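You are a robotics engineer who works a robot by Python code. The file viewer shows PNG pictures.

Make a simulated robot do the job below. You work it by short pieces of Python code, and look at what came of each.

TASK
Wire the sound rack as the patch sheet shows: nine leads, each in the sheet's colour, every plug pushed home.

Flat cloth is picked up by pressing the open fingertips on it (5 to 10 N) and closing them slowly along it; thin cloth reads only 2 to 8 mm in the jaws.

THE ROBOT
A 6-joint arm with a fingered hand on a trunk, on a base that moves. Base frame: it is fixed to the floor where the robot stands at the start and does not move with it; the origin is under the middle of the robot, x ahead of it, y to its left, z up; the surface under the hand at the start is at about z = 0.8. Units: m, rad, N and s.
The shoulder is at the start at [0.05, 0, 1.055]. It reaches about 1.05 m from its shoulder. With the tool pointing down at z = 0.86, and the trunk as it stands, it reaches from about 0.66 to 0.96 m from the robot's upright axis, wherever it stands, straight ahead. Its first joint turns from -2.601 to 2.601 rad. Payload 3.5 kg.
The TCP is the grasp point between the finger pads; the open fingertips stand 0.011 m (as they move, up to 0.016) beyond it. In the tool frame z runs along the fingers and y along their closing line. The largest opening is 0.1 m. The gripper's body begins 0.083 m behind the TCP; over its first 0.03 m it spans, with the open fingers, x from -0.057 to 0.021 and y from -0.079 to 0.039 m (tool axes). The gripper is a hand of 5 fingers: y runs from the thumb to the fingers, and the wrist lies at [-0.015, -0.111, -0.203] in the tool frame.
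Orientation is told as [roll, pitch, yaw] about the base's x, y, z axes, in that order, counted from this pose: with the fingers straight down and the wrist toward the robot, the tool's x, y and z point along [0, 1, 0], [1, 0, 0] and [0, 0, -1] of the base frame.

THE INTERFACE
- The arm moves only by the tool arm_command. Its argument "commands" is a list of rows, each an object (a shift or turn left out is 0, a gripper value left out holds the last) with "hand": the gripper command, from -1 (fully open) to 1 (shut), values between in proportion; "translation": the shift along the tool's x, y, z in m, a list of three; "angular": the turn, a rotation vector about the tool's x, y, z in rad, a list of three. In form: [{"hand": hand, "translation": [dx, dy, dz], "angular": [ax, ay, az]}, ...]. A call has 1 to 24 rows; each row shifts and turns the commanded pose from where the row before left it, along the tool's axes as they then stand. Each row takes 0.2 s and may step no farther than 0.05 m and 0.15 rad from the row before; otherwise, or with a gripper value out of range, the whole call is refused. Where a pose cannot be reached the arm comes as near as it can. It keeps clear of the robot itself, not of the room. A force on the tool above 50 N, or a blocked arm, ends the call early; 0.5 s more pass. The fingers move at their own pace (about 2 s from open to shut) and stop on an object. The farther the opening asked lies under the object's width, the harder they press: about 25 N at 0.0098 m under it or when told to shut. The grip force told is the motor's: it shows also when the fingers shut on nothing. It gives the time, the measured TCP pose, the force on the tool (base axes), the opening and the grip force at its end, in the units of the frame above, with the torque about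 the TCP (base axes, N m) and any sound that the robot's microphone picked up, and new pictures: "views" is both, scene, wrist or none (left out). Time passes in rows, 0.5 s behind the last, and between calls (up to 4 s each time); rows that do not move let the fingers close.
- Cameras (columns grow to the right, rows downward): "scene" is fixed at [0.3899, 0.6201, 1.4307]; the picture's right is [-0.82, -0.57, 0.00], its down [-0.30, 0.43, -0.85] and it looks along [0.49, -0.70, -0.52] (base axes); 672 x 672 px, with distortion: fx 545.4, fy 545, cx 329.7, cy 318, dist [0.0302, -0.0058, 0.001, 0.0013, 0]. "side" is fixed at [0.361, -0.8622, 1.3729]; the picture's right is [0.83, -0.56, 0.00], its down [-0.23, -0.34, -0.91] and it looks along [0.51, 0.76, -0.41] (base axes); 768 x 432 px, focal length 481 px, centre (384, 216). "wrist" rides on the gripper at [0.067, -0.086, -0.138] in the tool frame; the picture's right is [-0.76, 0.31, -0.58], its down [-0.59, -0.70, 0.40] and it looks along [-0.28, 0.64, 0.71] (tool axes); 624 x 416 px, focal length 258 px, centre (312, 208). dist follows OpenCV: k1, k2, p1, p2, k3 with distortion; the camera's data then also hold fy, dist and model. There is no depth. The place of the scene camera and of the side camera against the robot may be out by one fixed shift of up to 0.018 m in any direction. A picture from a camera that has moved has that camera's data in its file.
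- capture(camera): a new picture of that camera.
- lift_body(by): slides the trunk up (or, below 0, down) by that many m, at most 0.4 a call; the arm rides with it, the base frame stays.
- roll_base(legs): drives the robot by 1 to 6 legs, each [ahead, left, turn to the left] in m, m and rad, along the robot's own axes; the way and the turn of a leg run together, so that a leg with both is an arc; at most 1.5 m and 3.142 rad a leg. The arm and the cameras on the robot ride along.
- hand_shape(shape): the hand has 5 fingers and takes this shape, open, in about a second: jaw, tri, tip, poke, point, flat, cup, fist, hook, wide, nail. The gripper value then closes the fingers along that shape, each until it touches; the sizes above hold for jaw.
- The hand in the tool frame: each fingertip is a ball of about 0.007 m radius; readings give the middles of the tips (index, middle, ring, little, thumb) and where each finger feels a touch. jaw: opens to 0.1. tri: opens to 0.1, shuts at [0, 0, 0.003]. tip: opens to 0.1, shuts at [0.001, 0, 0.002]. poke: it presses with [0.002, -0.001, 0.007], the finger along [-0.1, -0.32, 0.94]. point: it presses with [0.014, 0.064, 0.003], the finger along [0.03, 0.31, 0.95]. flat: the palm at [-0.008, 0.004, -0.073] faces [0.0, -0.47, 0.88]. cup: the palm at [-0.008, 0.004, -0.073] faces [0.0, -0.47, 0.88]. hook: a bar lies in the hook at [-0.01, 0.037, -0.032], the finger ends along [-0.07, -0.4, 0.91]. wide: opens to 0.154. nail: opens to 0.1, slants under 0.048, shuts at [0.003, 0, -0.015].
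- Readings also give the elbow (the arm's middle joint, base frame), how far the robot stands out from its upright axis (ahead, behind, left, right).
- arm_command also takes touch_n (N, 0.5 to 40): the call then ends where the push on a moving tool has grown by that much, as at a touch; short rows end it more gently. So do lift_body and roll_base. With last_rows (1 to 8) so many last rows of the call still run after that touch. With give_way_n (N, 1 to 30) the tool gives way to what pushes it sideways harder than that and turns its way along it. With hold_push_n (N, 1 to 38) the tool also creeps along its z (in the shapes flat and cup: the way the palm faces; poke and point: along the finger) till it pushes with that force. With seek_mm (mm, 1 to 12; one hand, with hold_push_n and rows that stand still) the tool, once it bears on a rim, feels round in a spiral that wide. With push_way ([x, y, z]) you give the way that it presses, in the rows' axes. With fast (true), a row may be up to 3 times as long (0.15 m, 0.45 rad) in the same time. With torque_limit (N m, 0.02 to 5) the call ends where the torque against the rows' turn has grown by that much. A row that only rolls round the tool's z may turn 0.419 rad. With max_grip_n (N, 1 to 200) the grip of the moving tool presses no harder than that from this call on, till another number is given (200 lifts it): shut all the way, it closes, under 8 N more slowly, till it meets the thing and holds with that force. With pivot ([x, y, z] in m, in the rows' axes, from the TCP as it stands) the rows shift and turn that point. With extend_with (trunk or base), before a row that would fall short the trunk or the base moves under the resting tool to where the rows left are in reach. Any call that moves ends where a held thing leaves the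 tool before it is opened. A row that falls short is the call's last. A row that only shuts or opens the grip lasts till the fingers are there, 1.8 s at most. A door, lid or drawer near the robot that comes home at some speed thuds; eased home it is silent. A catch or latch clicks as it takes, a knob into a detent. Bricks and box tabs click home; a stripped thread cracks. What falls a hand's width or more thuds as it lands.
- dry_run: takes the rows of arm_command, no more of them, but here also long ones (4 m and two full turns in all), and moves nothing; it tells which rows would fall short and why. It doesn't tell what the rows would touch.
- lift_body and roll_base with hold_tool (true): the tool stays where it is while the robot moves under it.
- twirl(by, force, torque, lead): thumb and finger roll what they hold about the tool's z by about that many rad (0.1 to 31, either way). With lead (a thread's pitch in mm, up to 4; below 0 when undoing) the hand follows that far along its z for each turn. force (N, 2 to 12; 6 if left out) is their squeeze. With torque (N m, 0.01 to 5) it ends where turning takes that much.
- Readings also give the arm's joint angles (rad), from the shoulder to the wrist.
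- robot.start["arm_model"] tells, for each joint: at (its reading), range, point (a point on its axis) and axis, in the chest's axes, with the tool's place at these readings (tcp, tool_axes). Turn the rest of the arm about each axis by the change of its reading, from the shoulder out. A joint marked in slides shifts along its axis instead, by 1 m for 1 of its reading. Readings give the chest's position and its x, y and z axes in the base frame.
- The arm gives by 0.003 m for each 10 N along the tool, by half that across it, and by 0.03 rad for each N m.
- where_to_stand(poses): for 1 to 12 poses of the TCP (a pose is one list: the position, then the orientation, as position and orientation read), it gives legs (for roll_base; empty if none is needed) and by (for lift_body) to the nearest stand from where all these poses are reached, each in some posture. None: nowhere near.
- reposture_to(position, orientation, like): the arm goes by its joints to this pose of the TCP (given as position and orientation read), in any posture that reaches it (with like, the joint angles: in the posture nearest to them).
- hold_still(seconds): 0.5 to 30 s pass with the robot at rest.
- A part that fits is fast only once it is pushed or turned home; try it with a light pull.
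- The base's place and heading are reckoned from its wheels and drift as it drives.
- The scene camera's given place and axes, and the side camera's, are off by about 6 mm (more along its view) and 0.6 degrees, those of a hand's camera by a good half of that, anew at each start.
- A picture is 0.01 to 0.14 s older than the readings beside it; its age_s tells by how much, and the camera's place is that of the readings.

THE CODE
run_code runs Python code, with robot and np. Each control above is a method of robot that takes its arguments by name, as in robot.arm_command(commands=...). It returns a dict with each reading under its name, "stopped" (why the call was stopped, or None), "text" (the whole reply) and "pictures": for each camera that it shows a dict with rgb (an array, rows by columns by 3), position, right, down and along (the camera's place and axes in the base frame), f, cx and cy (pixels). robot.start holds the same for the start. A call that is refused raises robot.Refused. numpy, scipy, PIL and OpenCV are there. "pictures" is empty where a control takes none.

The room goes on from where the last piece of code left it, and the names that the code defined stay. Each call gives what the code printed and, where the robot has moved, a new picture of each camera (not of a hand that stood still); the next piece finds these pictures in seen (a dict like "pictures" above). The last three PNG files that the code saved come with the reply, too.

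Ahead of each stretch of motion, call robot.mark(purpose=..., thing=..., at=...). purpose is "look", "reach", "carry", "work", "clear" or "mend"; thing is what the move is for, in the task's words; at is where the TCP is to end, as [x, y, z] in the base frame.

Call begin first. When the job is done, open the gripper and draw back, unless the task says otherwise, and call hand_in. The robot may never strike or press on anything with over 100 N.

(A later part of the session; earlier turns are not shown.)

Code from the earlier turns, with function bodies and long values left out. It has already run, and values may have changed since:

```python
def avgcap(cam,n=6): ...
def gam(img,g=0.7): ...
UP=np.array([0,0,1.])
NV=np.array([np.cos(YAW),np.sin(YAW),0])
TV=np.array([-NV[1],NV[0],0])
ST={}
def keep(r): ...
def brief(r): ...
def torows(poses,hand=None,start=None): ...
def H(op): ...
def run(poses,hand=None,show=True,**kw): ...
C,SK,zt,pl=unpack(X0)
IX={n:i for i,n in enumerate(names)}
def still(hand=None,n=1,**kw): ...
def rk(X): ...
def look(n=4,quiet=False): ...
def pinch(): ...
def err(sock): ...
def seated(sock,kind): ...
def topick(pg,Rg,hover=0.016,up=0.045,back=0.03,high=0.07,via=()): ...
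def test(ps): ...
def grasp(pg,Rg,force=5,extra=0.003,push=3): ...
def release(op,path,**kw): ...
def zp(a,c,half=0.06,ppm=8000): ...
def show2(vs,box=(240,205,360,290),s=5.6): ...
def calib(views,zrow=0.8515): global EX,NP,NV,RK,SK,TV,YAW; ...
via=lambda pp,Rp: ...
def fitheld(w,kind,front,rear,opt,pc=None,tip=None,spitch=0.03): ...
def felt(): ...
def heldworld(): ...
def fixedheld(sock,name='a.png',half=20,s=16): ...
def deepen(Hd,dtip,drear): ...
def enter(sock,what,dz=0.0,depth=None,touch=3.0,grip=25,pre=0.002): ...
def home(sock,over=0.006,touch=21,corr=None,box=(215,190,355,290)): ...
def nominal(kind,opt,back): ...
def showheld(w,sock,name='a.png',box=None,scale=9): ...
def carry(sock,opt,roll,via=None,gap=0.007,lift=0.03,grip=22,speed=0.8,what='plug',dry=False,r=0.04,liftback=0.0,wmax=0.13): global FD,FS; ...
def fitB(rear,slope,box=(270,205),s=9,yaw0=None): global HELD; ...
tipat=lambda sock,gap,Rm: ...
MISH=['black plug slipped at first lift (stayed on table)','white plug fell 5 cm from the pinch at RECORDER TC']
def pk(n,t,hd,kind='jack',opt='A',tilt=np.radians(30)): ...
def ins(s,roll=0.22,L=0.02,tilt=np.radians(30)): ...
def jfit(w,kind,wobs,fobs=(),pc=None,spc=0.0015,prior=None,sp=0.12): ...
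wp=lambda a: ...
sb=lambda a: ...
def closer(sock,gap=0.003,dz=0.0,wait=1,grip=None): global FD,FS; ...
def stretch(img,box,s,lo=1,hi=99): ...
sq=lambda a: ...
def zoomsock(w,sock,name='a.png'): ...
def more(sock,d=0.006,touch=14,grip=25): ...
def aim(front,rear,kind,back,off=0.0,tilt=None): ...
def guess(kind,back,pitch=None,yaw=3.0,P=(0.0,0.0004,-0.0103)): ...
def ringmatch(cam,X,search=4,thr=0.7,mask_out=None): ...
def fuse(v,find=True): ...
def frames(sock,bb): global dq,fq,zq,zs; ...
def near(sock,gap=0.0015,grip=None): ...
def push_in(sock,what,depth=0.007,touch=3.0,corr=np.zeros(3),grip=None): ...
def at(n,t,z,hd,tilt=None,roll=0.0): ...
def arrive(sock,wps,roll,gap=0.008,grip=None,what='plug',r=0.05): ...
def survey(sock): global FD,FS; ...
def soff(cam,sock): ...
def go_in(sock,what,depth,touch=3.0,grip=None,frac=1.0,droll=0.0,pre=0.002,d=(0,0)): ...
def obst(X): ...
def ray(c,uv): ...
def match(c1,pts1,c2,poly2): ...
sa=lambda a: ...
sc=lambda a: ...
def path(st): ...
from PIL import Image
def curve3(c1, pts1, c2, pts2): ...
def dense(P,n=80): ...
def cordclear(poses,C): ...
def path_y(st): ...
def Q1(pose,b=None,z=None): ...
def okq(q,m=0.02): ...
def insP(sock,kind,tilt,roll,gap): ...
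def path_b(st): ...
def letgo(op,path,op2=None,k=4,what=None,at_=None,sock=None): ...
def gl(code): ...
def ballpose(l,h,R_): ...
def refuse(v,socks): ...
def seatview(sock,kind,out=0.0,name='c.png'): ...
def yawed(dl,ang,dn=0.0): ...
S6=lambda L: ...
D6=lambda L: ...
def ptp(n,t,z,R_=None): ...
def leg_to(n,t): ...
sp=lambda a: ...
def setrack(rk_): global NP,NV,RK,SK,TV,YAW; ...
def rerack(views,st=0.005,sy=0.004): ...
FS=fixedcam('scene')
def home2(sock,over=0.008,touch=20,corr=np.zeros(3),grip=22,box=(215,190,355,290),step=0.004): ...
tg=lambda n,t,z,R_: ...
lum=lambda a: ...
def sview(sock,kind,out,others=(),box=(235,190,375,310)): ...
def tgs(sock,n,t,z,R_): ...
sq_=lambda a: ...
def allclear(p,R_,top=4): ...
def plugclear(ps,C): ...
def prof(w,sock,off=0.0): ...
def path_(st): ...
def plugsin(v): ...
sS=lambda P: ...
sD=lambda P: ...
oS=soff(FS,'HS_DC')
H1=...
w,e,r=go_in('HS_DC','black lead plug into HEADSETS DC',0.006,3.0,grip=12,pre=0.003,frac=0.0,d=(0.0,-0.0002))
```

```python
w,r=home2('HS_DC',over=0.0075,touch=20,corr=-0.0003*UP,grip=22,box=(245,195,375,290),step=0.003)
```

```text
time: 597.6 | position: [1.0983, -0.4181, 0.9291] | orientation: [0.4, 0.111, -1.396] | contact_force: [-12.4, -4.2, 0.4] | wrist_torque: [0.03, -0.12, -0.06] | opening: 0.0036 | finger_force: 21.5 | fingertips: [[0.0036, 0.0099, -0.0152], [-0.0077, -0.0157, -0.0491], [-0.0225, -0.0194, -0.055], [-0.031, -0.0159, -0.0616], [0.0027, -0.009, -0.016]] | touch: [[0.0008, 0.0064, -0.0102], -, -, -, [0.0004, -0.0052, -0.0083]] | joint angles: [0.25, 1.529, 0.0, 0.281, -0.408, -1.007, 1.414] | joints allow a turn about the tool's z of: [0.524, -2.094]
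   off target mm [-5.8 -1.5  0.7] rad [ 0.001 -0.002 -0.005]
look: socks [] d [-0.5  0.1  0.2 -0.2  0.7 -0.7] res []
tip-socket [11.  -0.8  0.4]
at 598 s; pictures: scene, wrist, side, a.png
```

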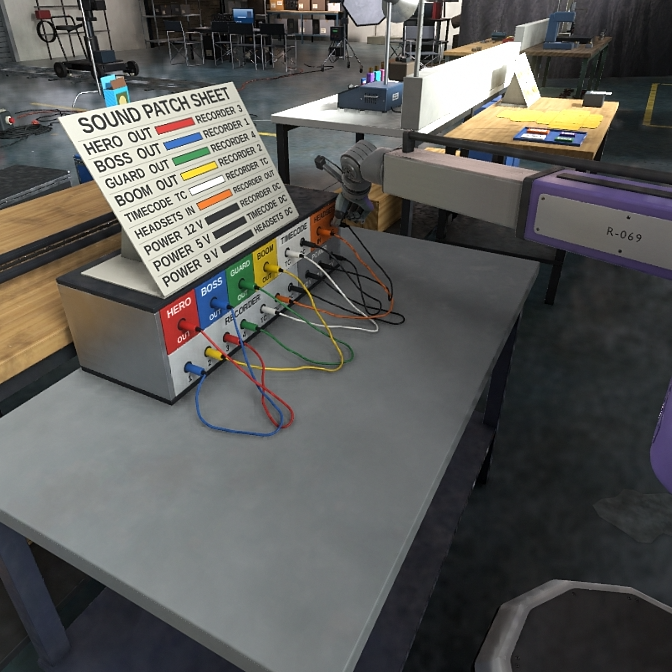

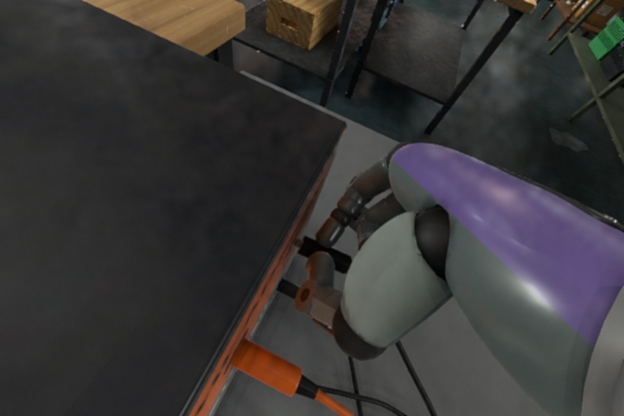

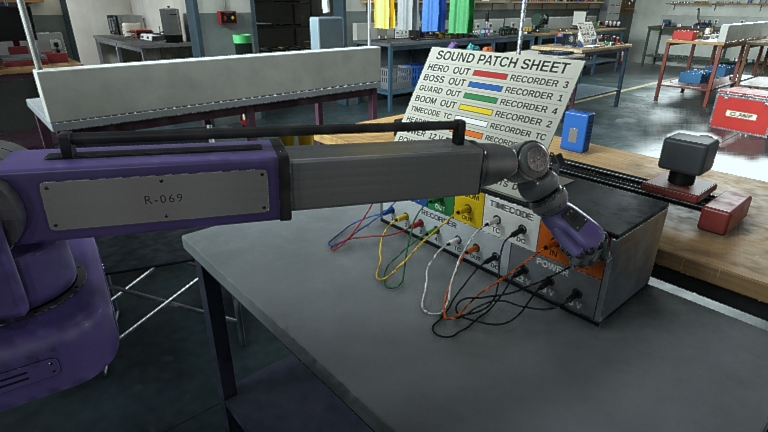

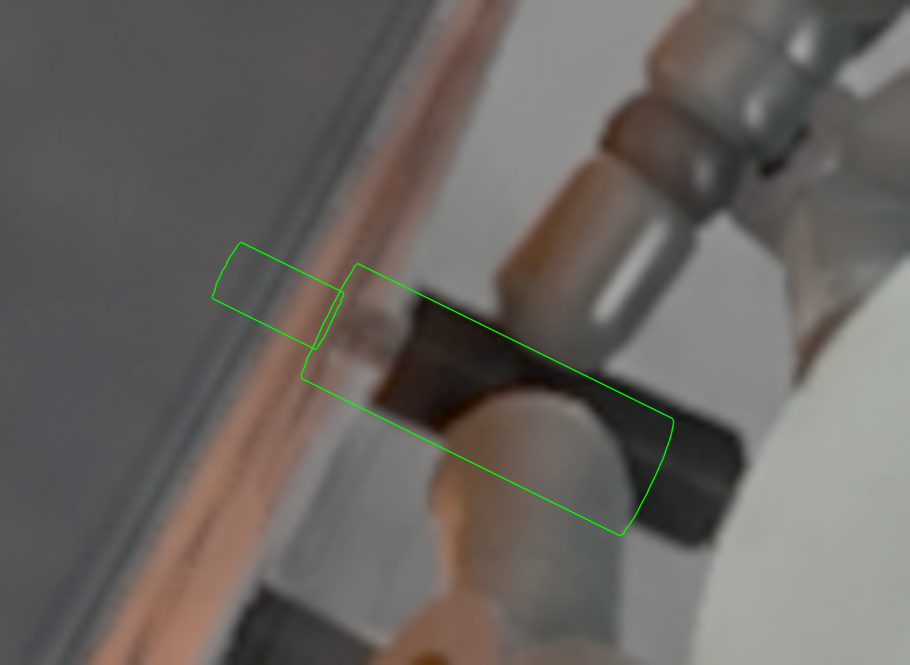

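```python
MISH.append('HS_DC plug stalled part-way (slid in the pinch), regripped')
print(((rk(pinch())-rk(SK[IX['HS_DC']]))*1000).round(1))
R_=ST['R'].copy(); tg=tgs('HS_DC',-0.0265,0.0,-0.0012,R_)
robot.mark(purpose="mend",thing="black lead plug in HEADSETS DC",at=[float(x) for x in tg[0]])
p0=ST['p'].copy()
rows=torows([(p0-0.003*NV-0.0003*TV,R_)])+[{'hand':H(0.0175)}]
r=keep(robot.arm_command(commands=rows)); brief(r)
w=look(6,True); sview('HS_DC','dc',0.0065,others=(('HS_IN','mini'),),box=(245,195,375,300))
```

```text
[-19.1  -0.5   4.6]
time: 599.3 | position: [1.1011, -0.4174, 0.9282] | orientation: [0.401, 0.111, -1.391] | contact_force: [0.8, -0.2, 0.2] | wrist_torque: [0.02, 0.01, 0.01] | opening: 0.0199 | finger_force: 0.0 | fingertips: [[0.0027, 0.0175, -0.0149], [-0.0074, -0.013, -0.0355], [-0.0241, -0.0168, -0.0416], [-0.0324, -0.0162, -0.0517], [0.0034, -0.0163, -0.0157]] | joint angles: [0.25, 1.527, 0.0, 0.281, -0.407, -1.004, 1.41] | joints allow a turn about the tool's z of: [0.524, -2.094]
pinch-socket [-16.5   0.5   3.4]
at 599 s; pictures: scene, wrist, side, a.png, b.png
```

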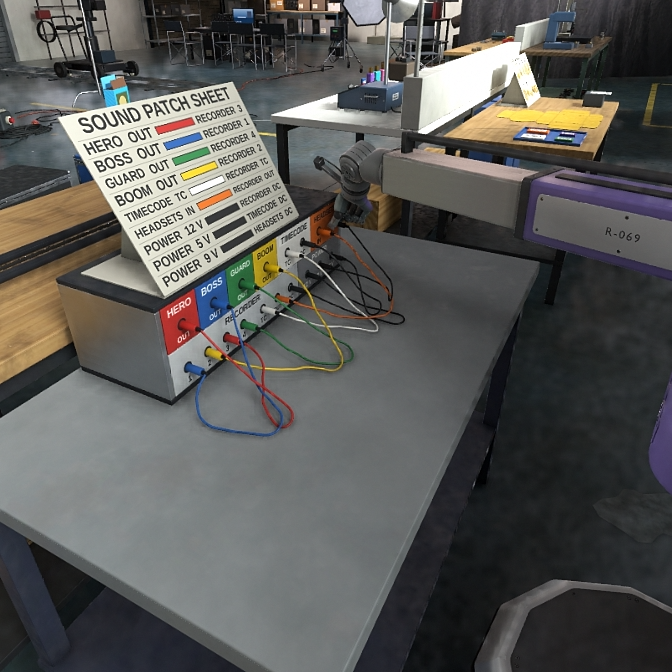

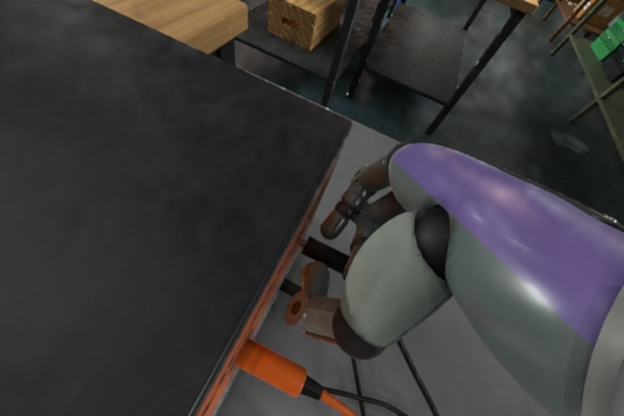

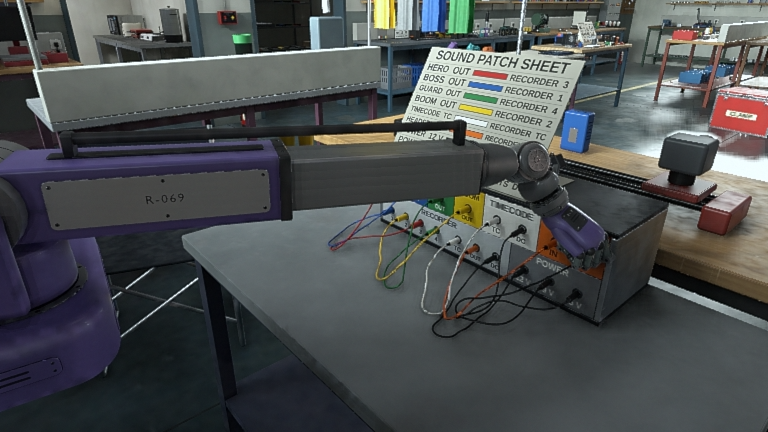

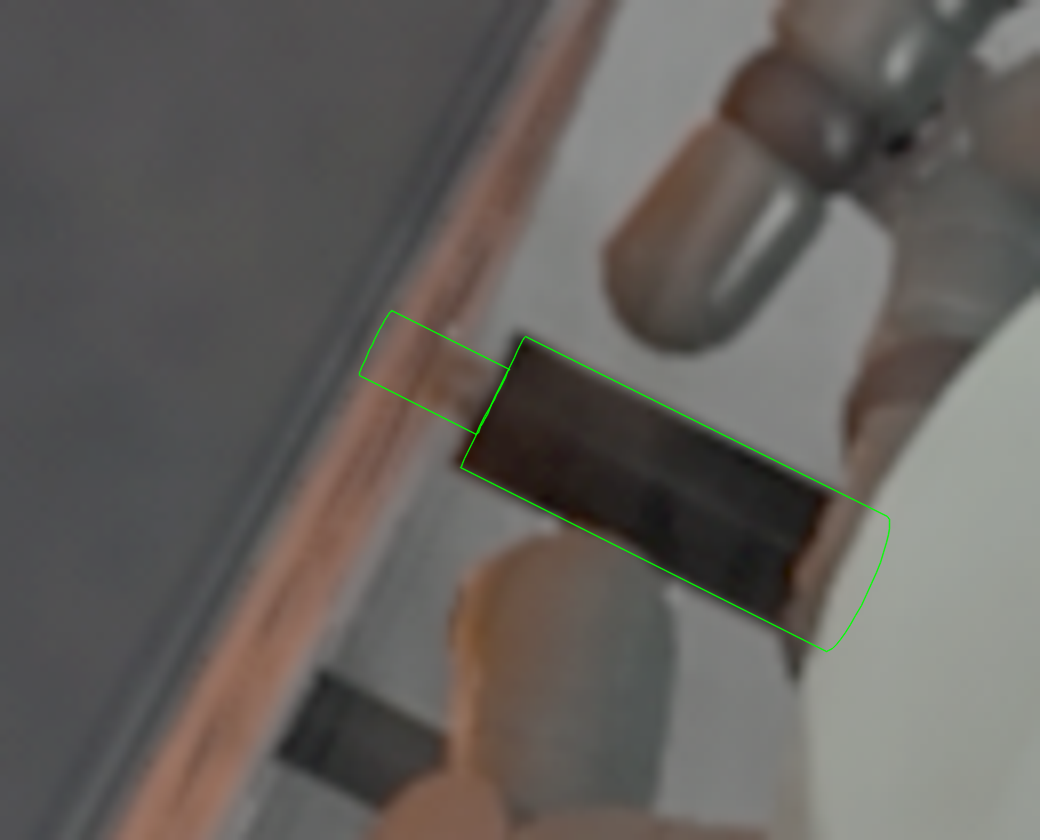

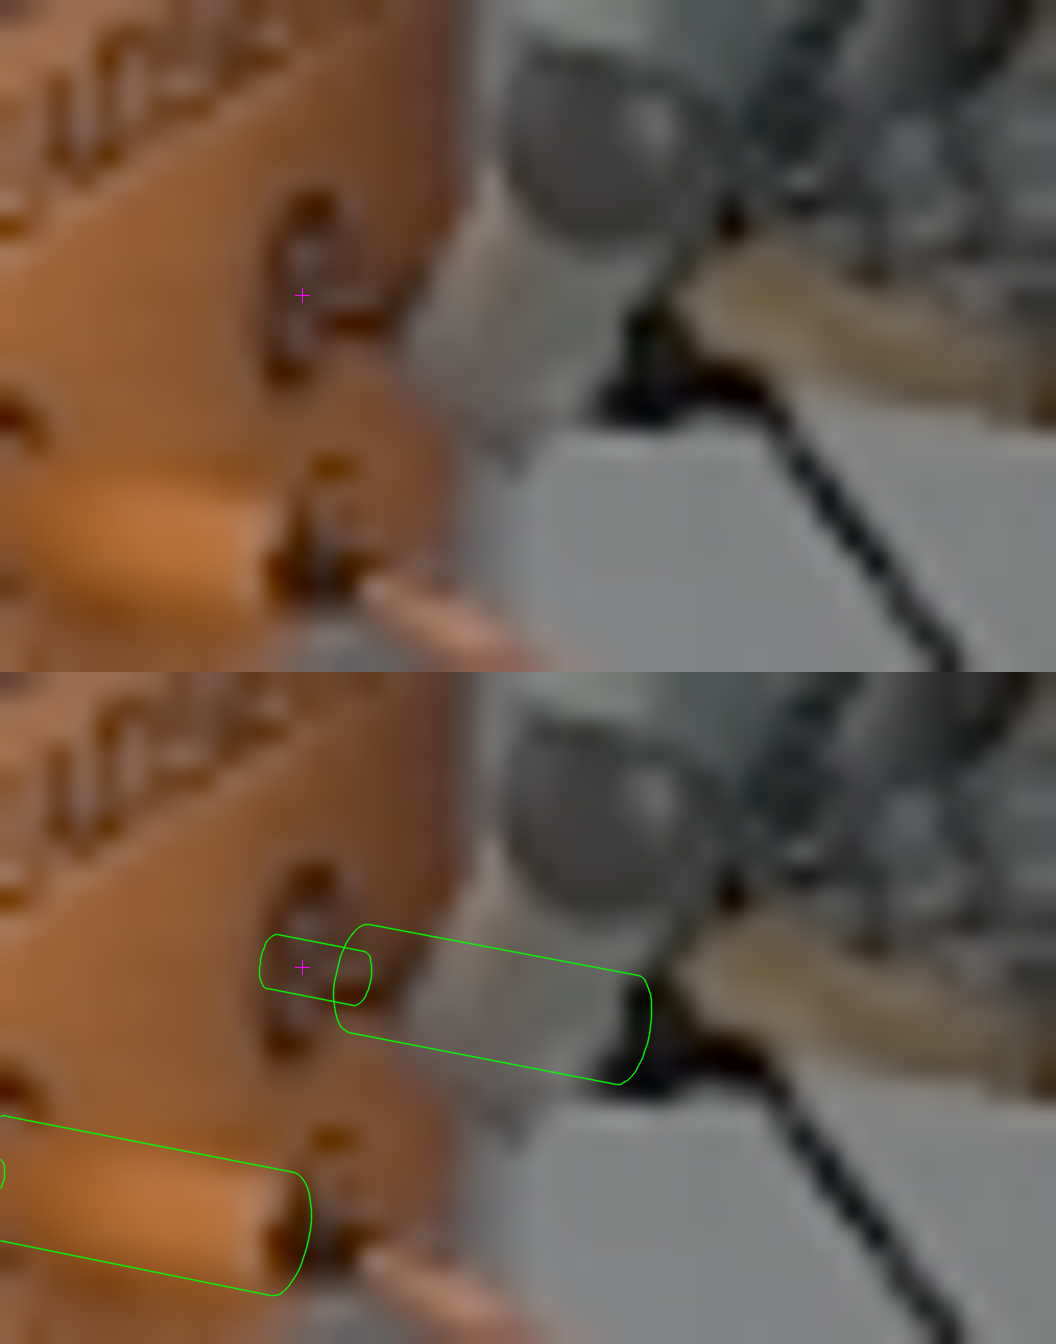

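```python
R_=ST['R'].copy(); tg=tgs('HS_DC',-0.0265,0.0,-0.0008,R_); p0=ST['p'].copy(); d=tg[0]-p0
ps=[(p0+d*np.array([k,k,kz]),R_) for k,kz in ((0.35,0.1),(0.75,0.5),(1.0,1.0))]
r=run(ps,touch_n=2.5)
w=look(6,True); FS['rgb']=avgcap('scene',8)['rgb']; sview('HS_DC','dc',0.0062,others=(('HS_IN','mini'),),box=(245,195,375,300))
```

```text
time: 600.4 | position: [1.0906, -0.4195, 0.9245] | orientation: [0.401, 0.111, -1.391] | contact_force: [0.6, -0.7, -0.5] | wrist_torque: [0.02, 0.0, -0.02] | opening: 0.0186 | finger_force: 0.0 | fingertips: [[0.0024, 0.0163, -0.0145], [-0.0082, -0.0127, -0.032], [-0.0242, -0.0158, -0.0409], [-0.0335, -0.0155, -0.0491], [0.0022, -0.0177, -0.0161]] | joint angles: [0.257, 1.522, 0.0, 0.272, -0.405, -0.995, 1.405] | joints allow a turn about the tool's z of: [0.524, -2.269]
   off target mm [ 0.2 -1.2  0.6] rad [ 0.001 -0.002 -0.001]
pinch-socket [-26.7  -0.5  -0.2]
at 600 s; pictures: scene, wrist, side, a.png, b.png
```

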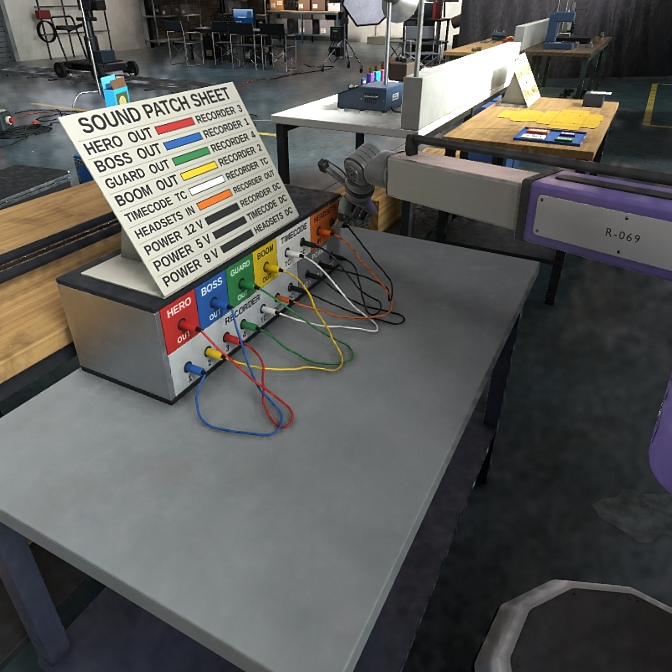

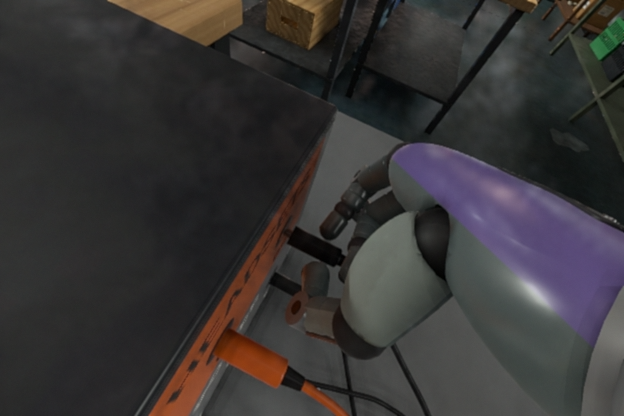

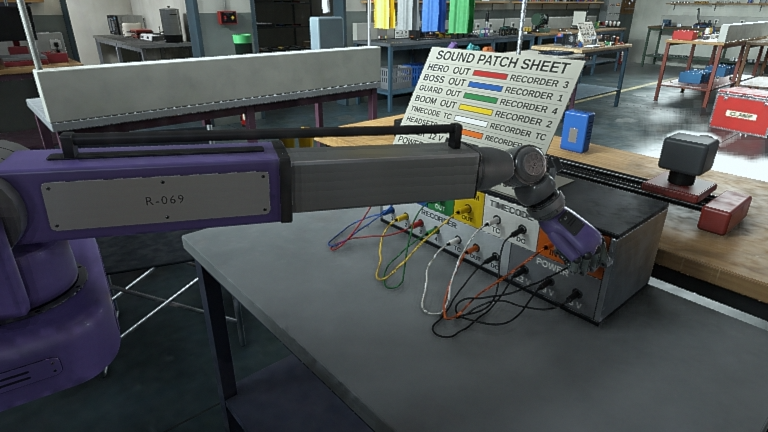

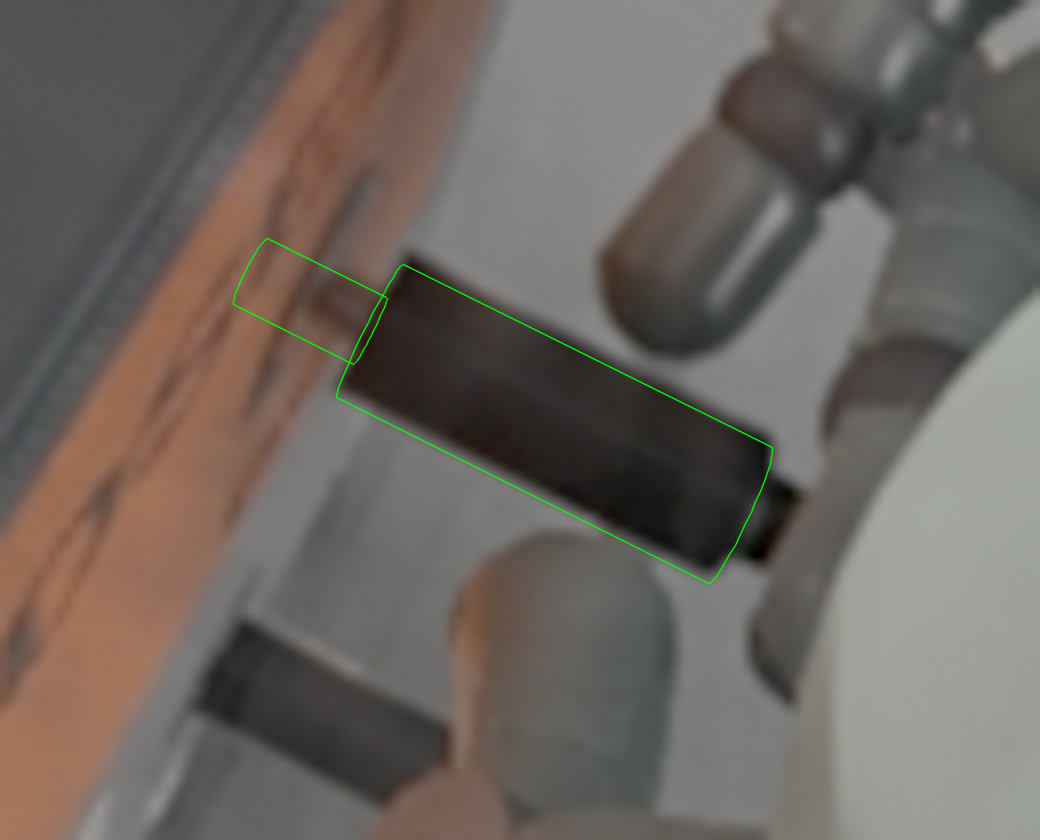

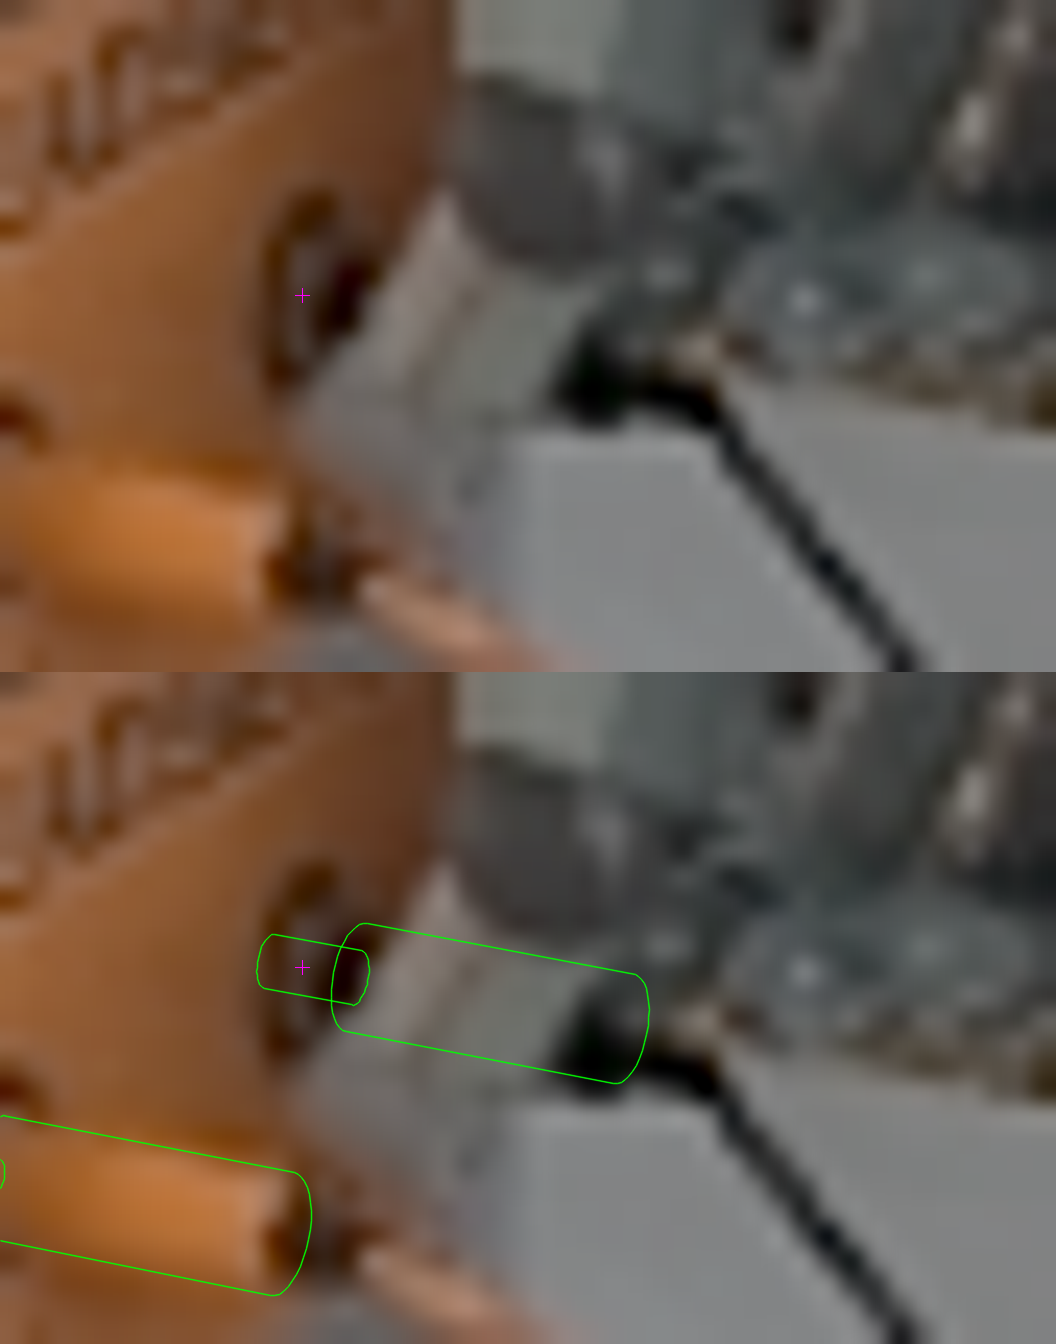

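```python
r=still(1.0,2,max_grip_n=8)
w=look(6,True); sview('HS_DC','dc',0.0062,others=(('HS_IN','mini'),),box=(245,195,375,300))
```

```text
time: 602.0 | position: [1.0904, -0.4195, 0.9249] | orientation: [0.401, 0.111, -1.391] | contact_force: [0.2, 0.1, 1.2] | mean force: [-0.11, -0.14, 0.29] | wrist_torque: [0.02, -0.02, -0.02] | opening: 0.0063 | finger_force: 8.1 | fingertips: [[0.0041, 0.0102, -0.015], [-0.0082, -0.015, -0.0409], [-0.0228, -0.0189, -0.0477], [-0.0309, -0.0183, -0.058], [0.0033, -0.0121, -0.0147]] | touch: [[0.0034, 0.0061, -0.0136], -, -, -, [0.0024, -0.0062, -0.0138]] | joint angles: [0.257, 1.522, 0.0, 0.272, -0.405, -0.997, 1.405] | joints allow a turn about the tool's z of: [0.524, -2.269]
pinch-socket [-26.9  -0.5   0.2]
at 602 s; pictures: scene, wrist, side, a.png, b.png
```

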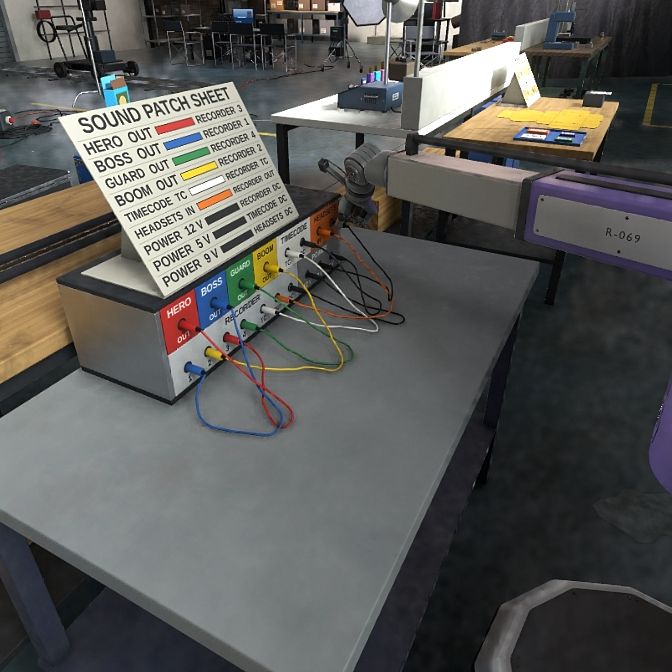

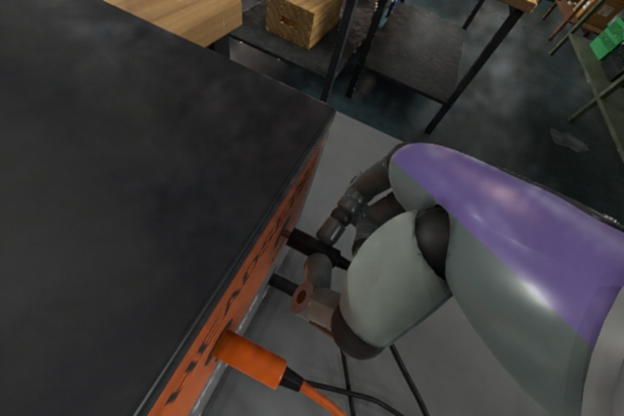

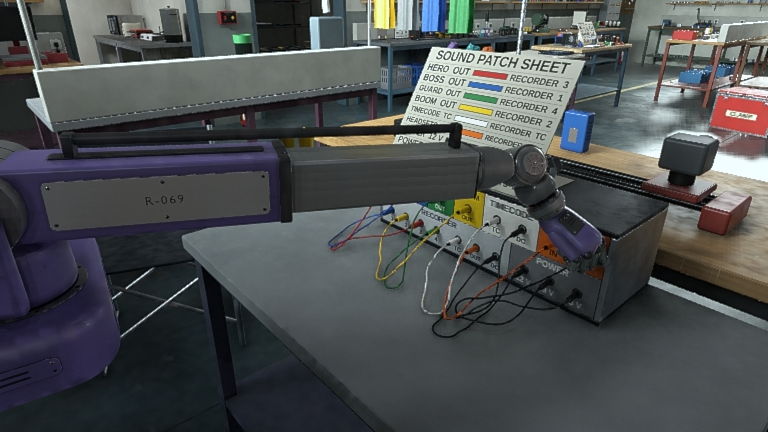

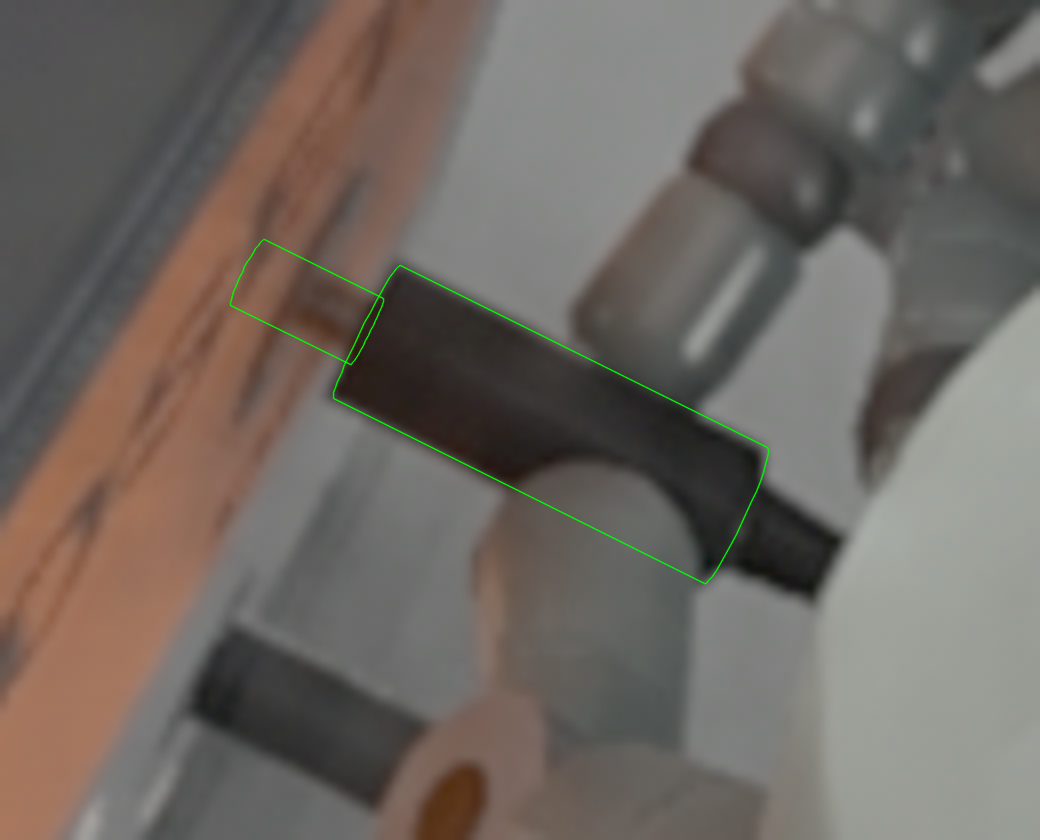

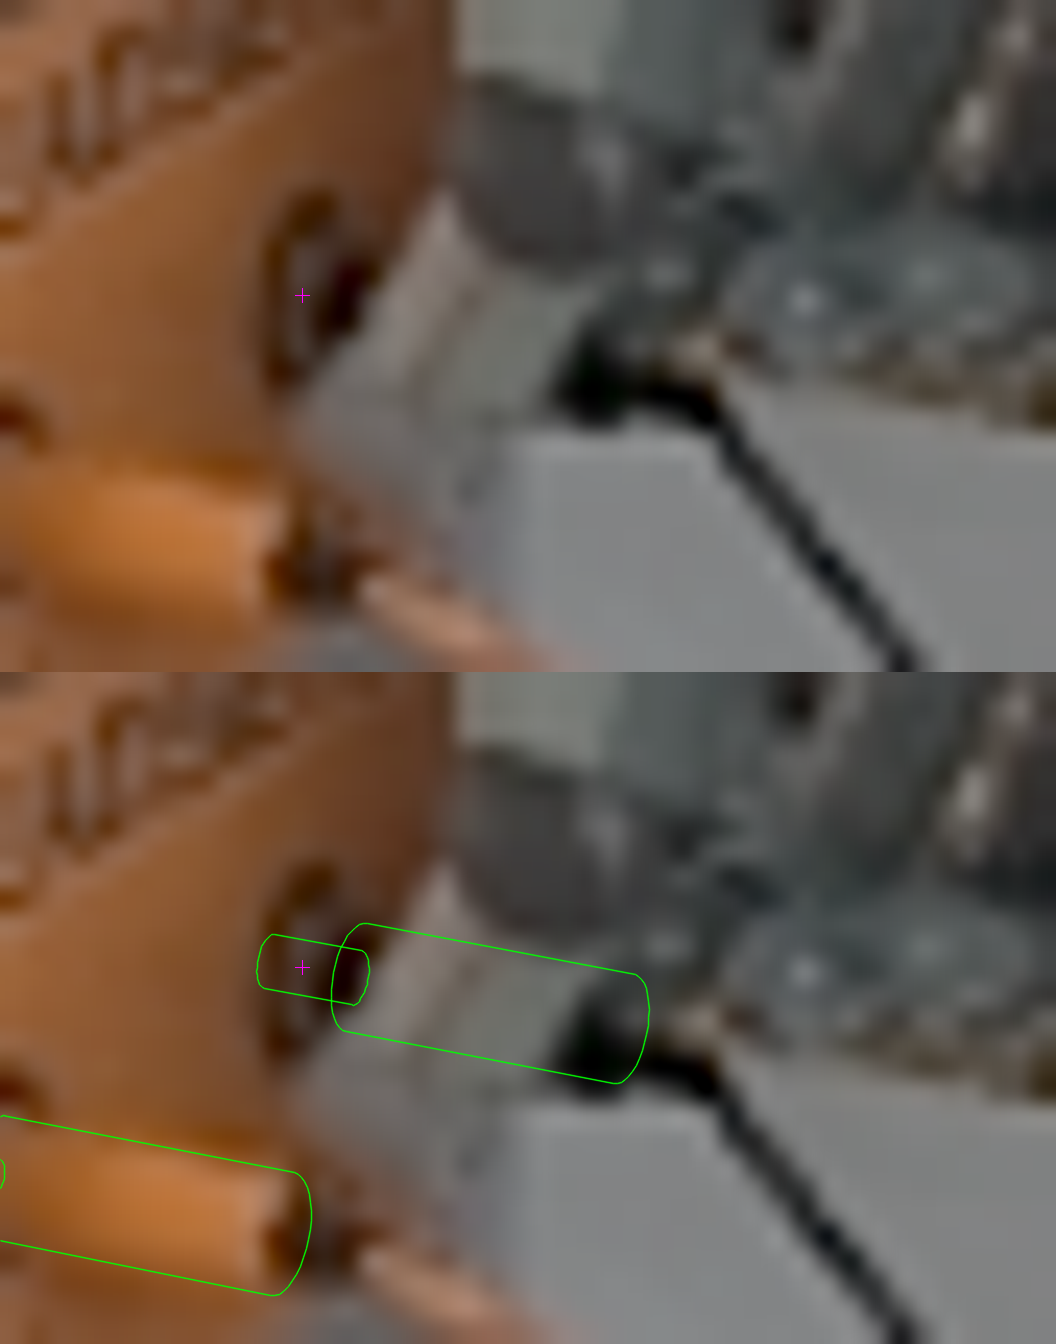

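```python
t_,a_,k_=seated('HS_DC','dc'); HELD=dict(kind='dc',tip=ST['R'].T@(t_-0.0062*NV-ST['p']),ax=ST['R'].T@NV)
robot.mark(purpose="work",thing="black lead plug into HEADSETS DC",at=[float(x) for x in ST['p']+0.006*NV])
still(1.0,1,max_grip_n=25)
w,r=home2('HS_DC',over=0.0095,touch=22,corr=0.0002*UP,grip=25,box=(245,195,375,290),step=0.003)
```

```text
time: 602.7 | position: [1.0903, -0.4198, 0.925] | orientation: [0.401, 0.111, -1.391] | contact_force: [-0.6, -1.1, 1.4] | mean force: [-0.86, -0.47, 0.55] | wrist_torque: [-0.02, -0.01, -0.03] | opening: 0.0038 | finger_force: 24.8 | fingertips: [[0.0043, 0.0082, -0.0161], [-0.008, -0.0162, -0.0485], [-0.0224, -0.0187, -0.0545], [-0.0315, -0.0166, -0.062], [0.0036, -0.0115, -0.0154]] | touch: [[0.0032, 0.0054, -0.0161], -, -, -, [0.0038, -0.0073, -0.0142]] | joint angles: [0.257, 1.522, 0.0, 0.272, -0.403, -0.997, 1.405] | joints allow a turn about the tool's z of: [0.524, -2.269]
time: 604.6 | position: [1.0953, -0.4203, 0.9269] | orientation: [0.405, 0.109, -1.393] | contact_force: [-8.8, -2.1, 3.3] | wrist_torque: [-0.03, -0.13, -0.06] | opening: 0.0035 | finger_force: 25.0 | fingertips: [[0.0043, 0.0082, -0.0161], [-0.008, -0.0162, -0.0485], [-0.0232, -0.0199, -0.0549], [-0.032, -0.0178, -0.0634], [-0.0012, -0.01, -0.0152]] | touch: [[0.0031, 0.0058, -0.0141], -, -, -, [-0.0003, -0.006, -0.013]] | joint angles: [0.257, 1.524, 0.0, 0.278, -0.405, -0.995, 1.41] | joints allow a turn about the tool's z of: [0.524, -2.094] | stopped in row 6: the force on the tool changed by as much as was asked; the commanded pose now lies on the row's line, as far along as the tool got
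   off target mm [-10.5  -2.3   1.7] rad [-0.001 -0.004 -0.002]
look: socks [] d [-0.7  1.1  0.1 -0.8  1.6 -0.3] res []
tip-socket [ 8.2 -0.9  2.2]
at 605 s; pictures: scene, wrist, side, a.png
```

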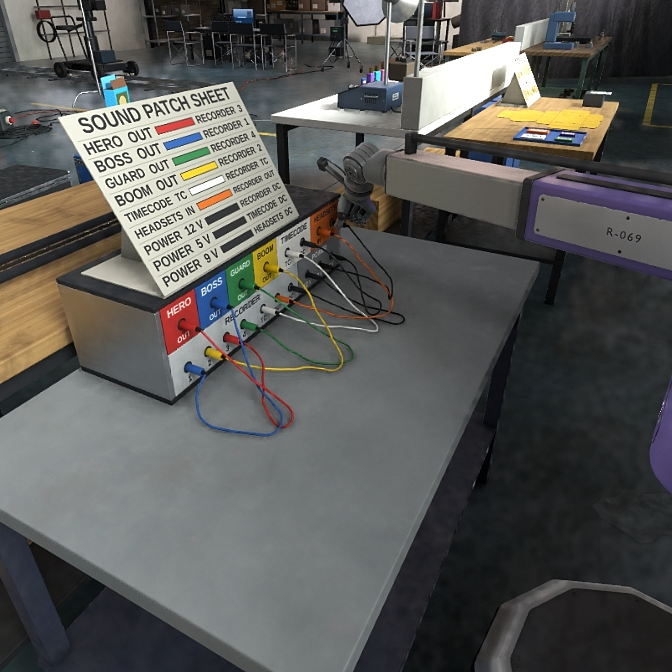

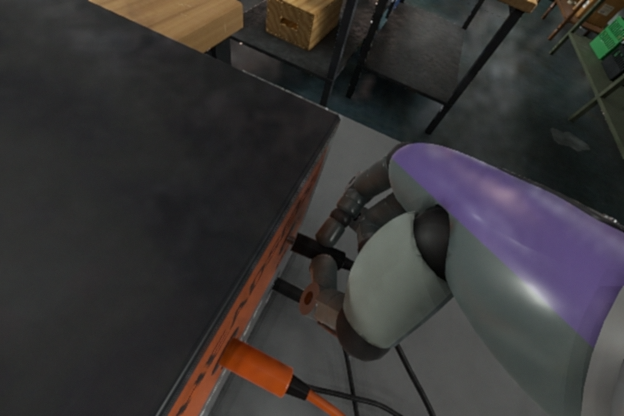

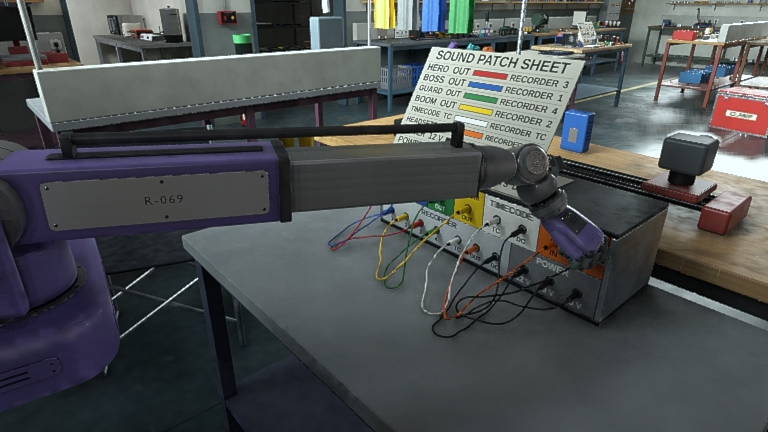

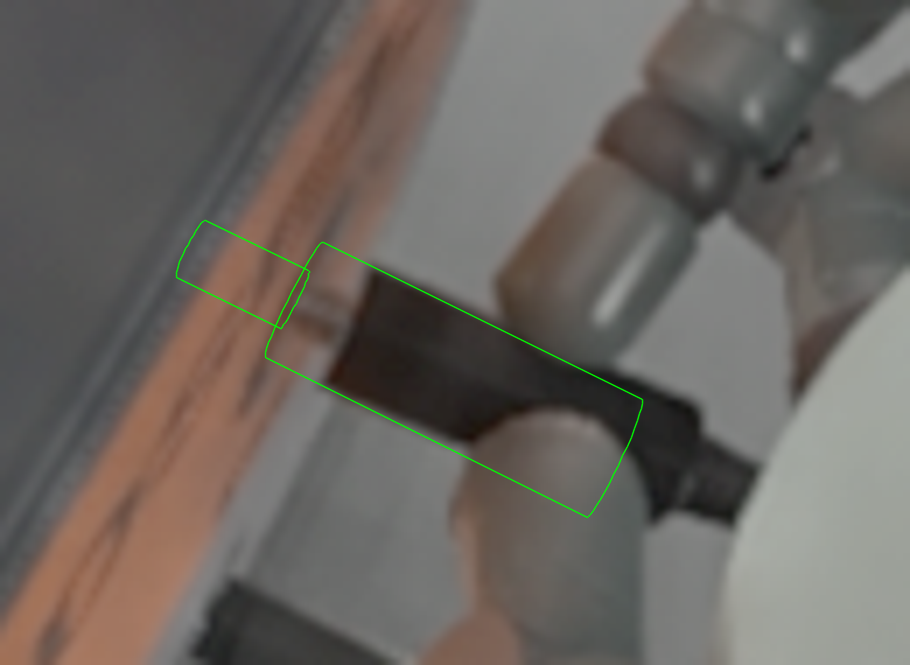

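```python
w=look(12,True); FS['rgb']=avgcap('scene',16)['rgb']; sview('HS_DC','dc',0.0062,others=(('HS_IN','mini'),),box=(255,205,375,295))
im=np.array(Image.open('a.png')); 
Image.fromarray(gam(w['rgb'],0.5)).crop((265,212,365,282)).resize((1400,980),Image.BICUBIC).save('c.png')
```

```text
pinch-socket [-22.8  -0.7   2.4]
at 605 s; pictures: a.png, b.png, c.png
```

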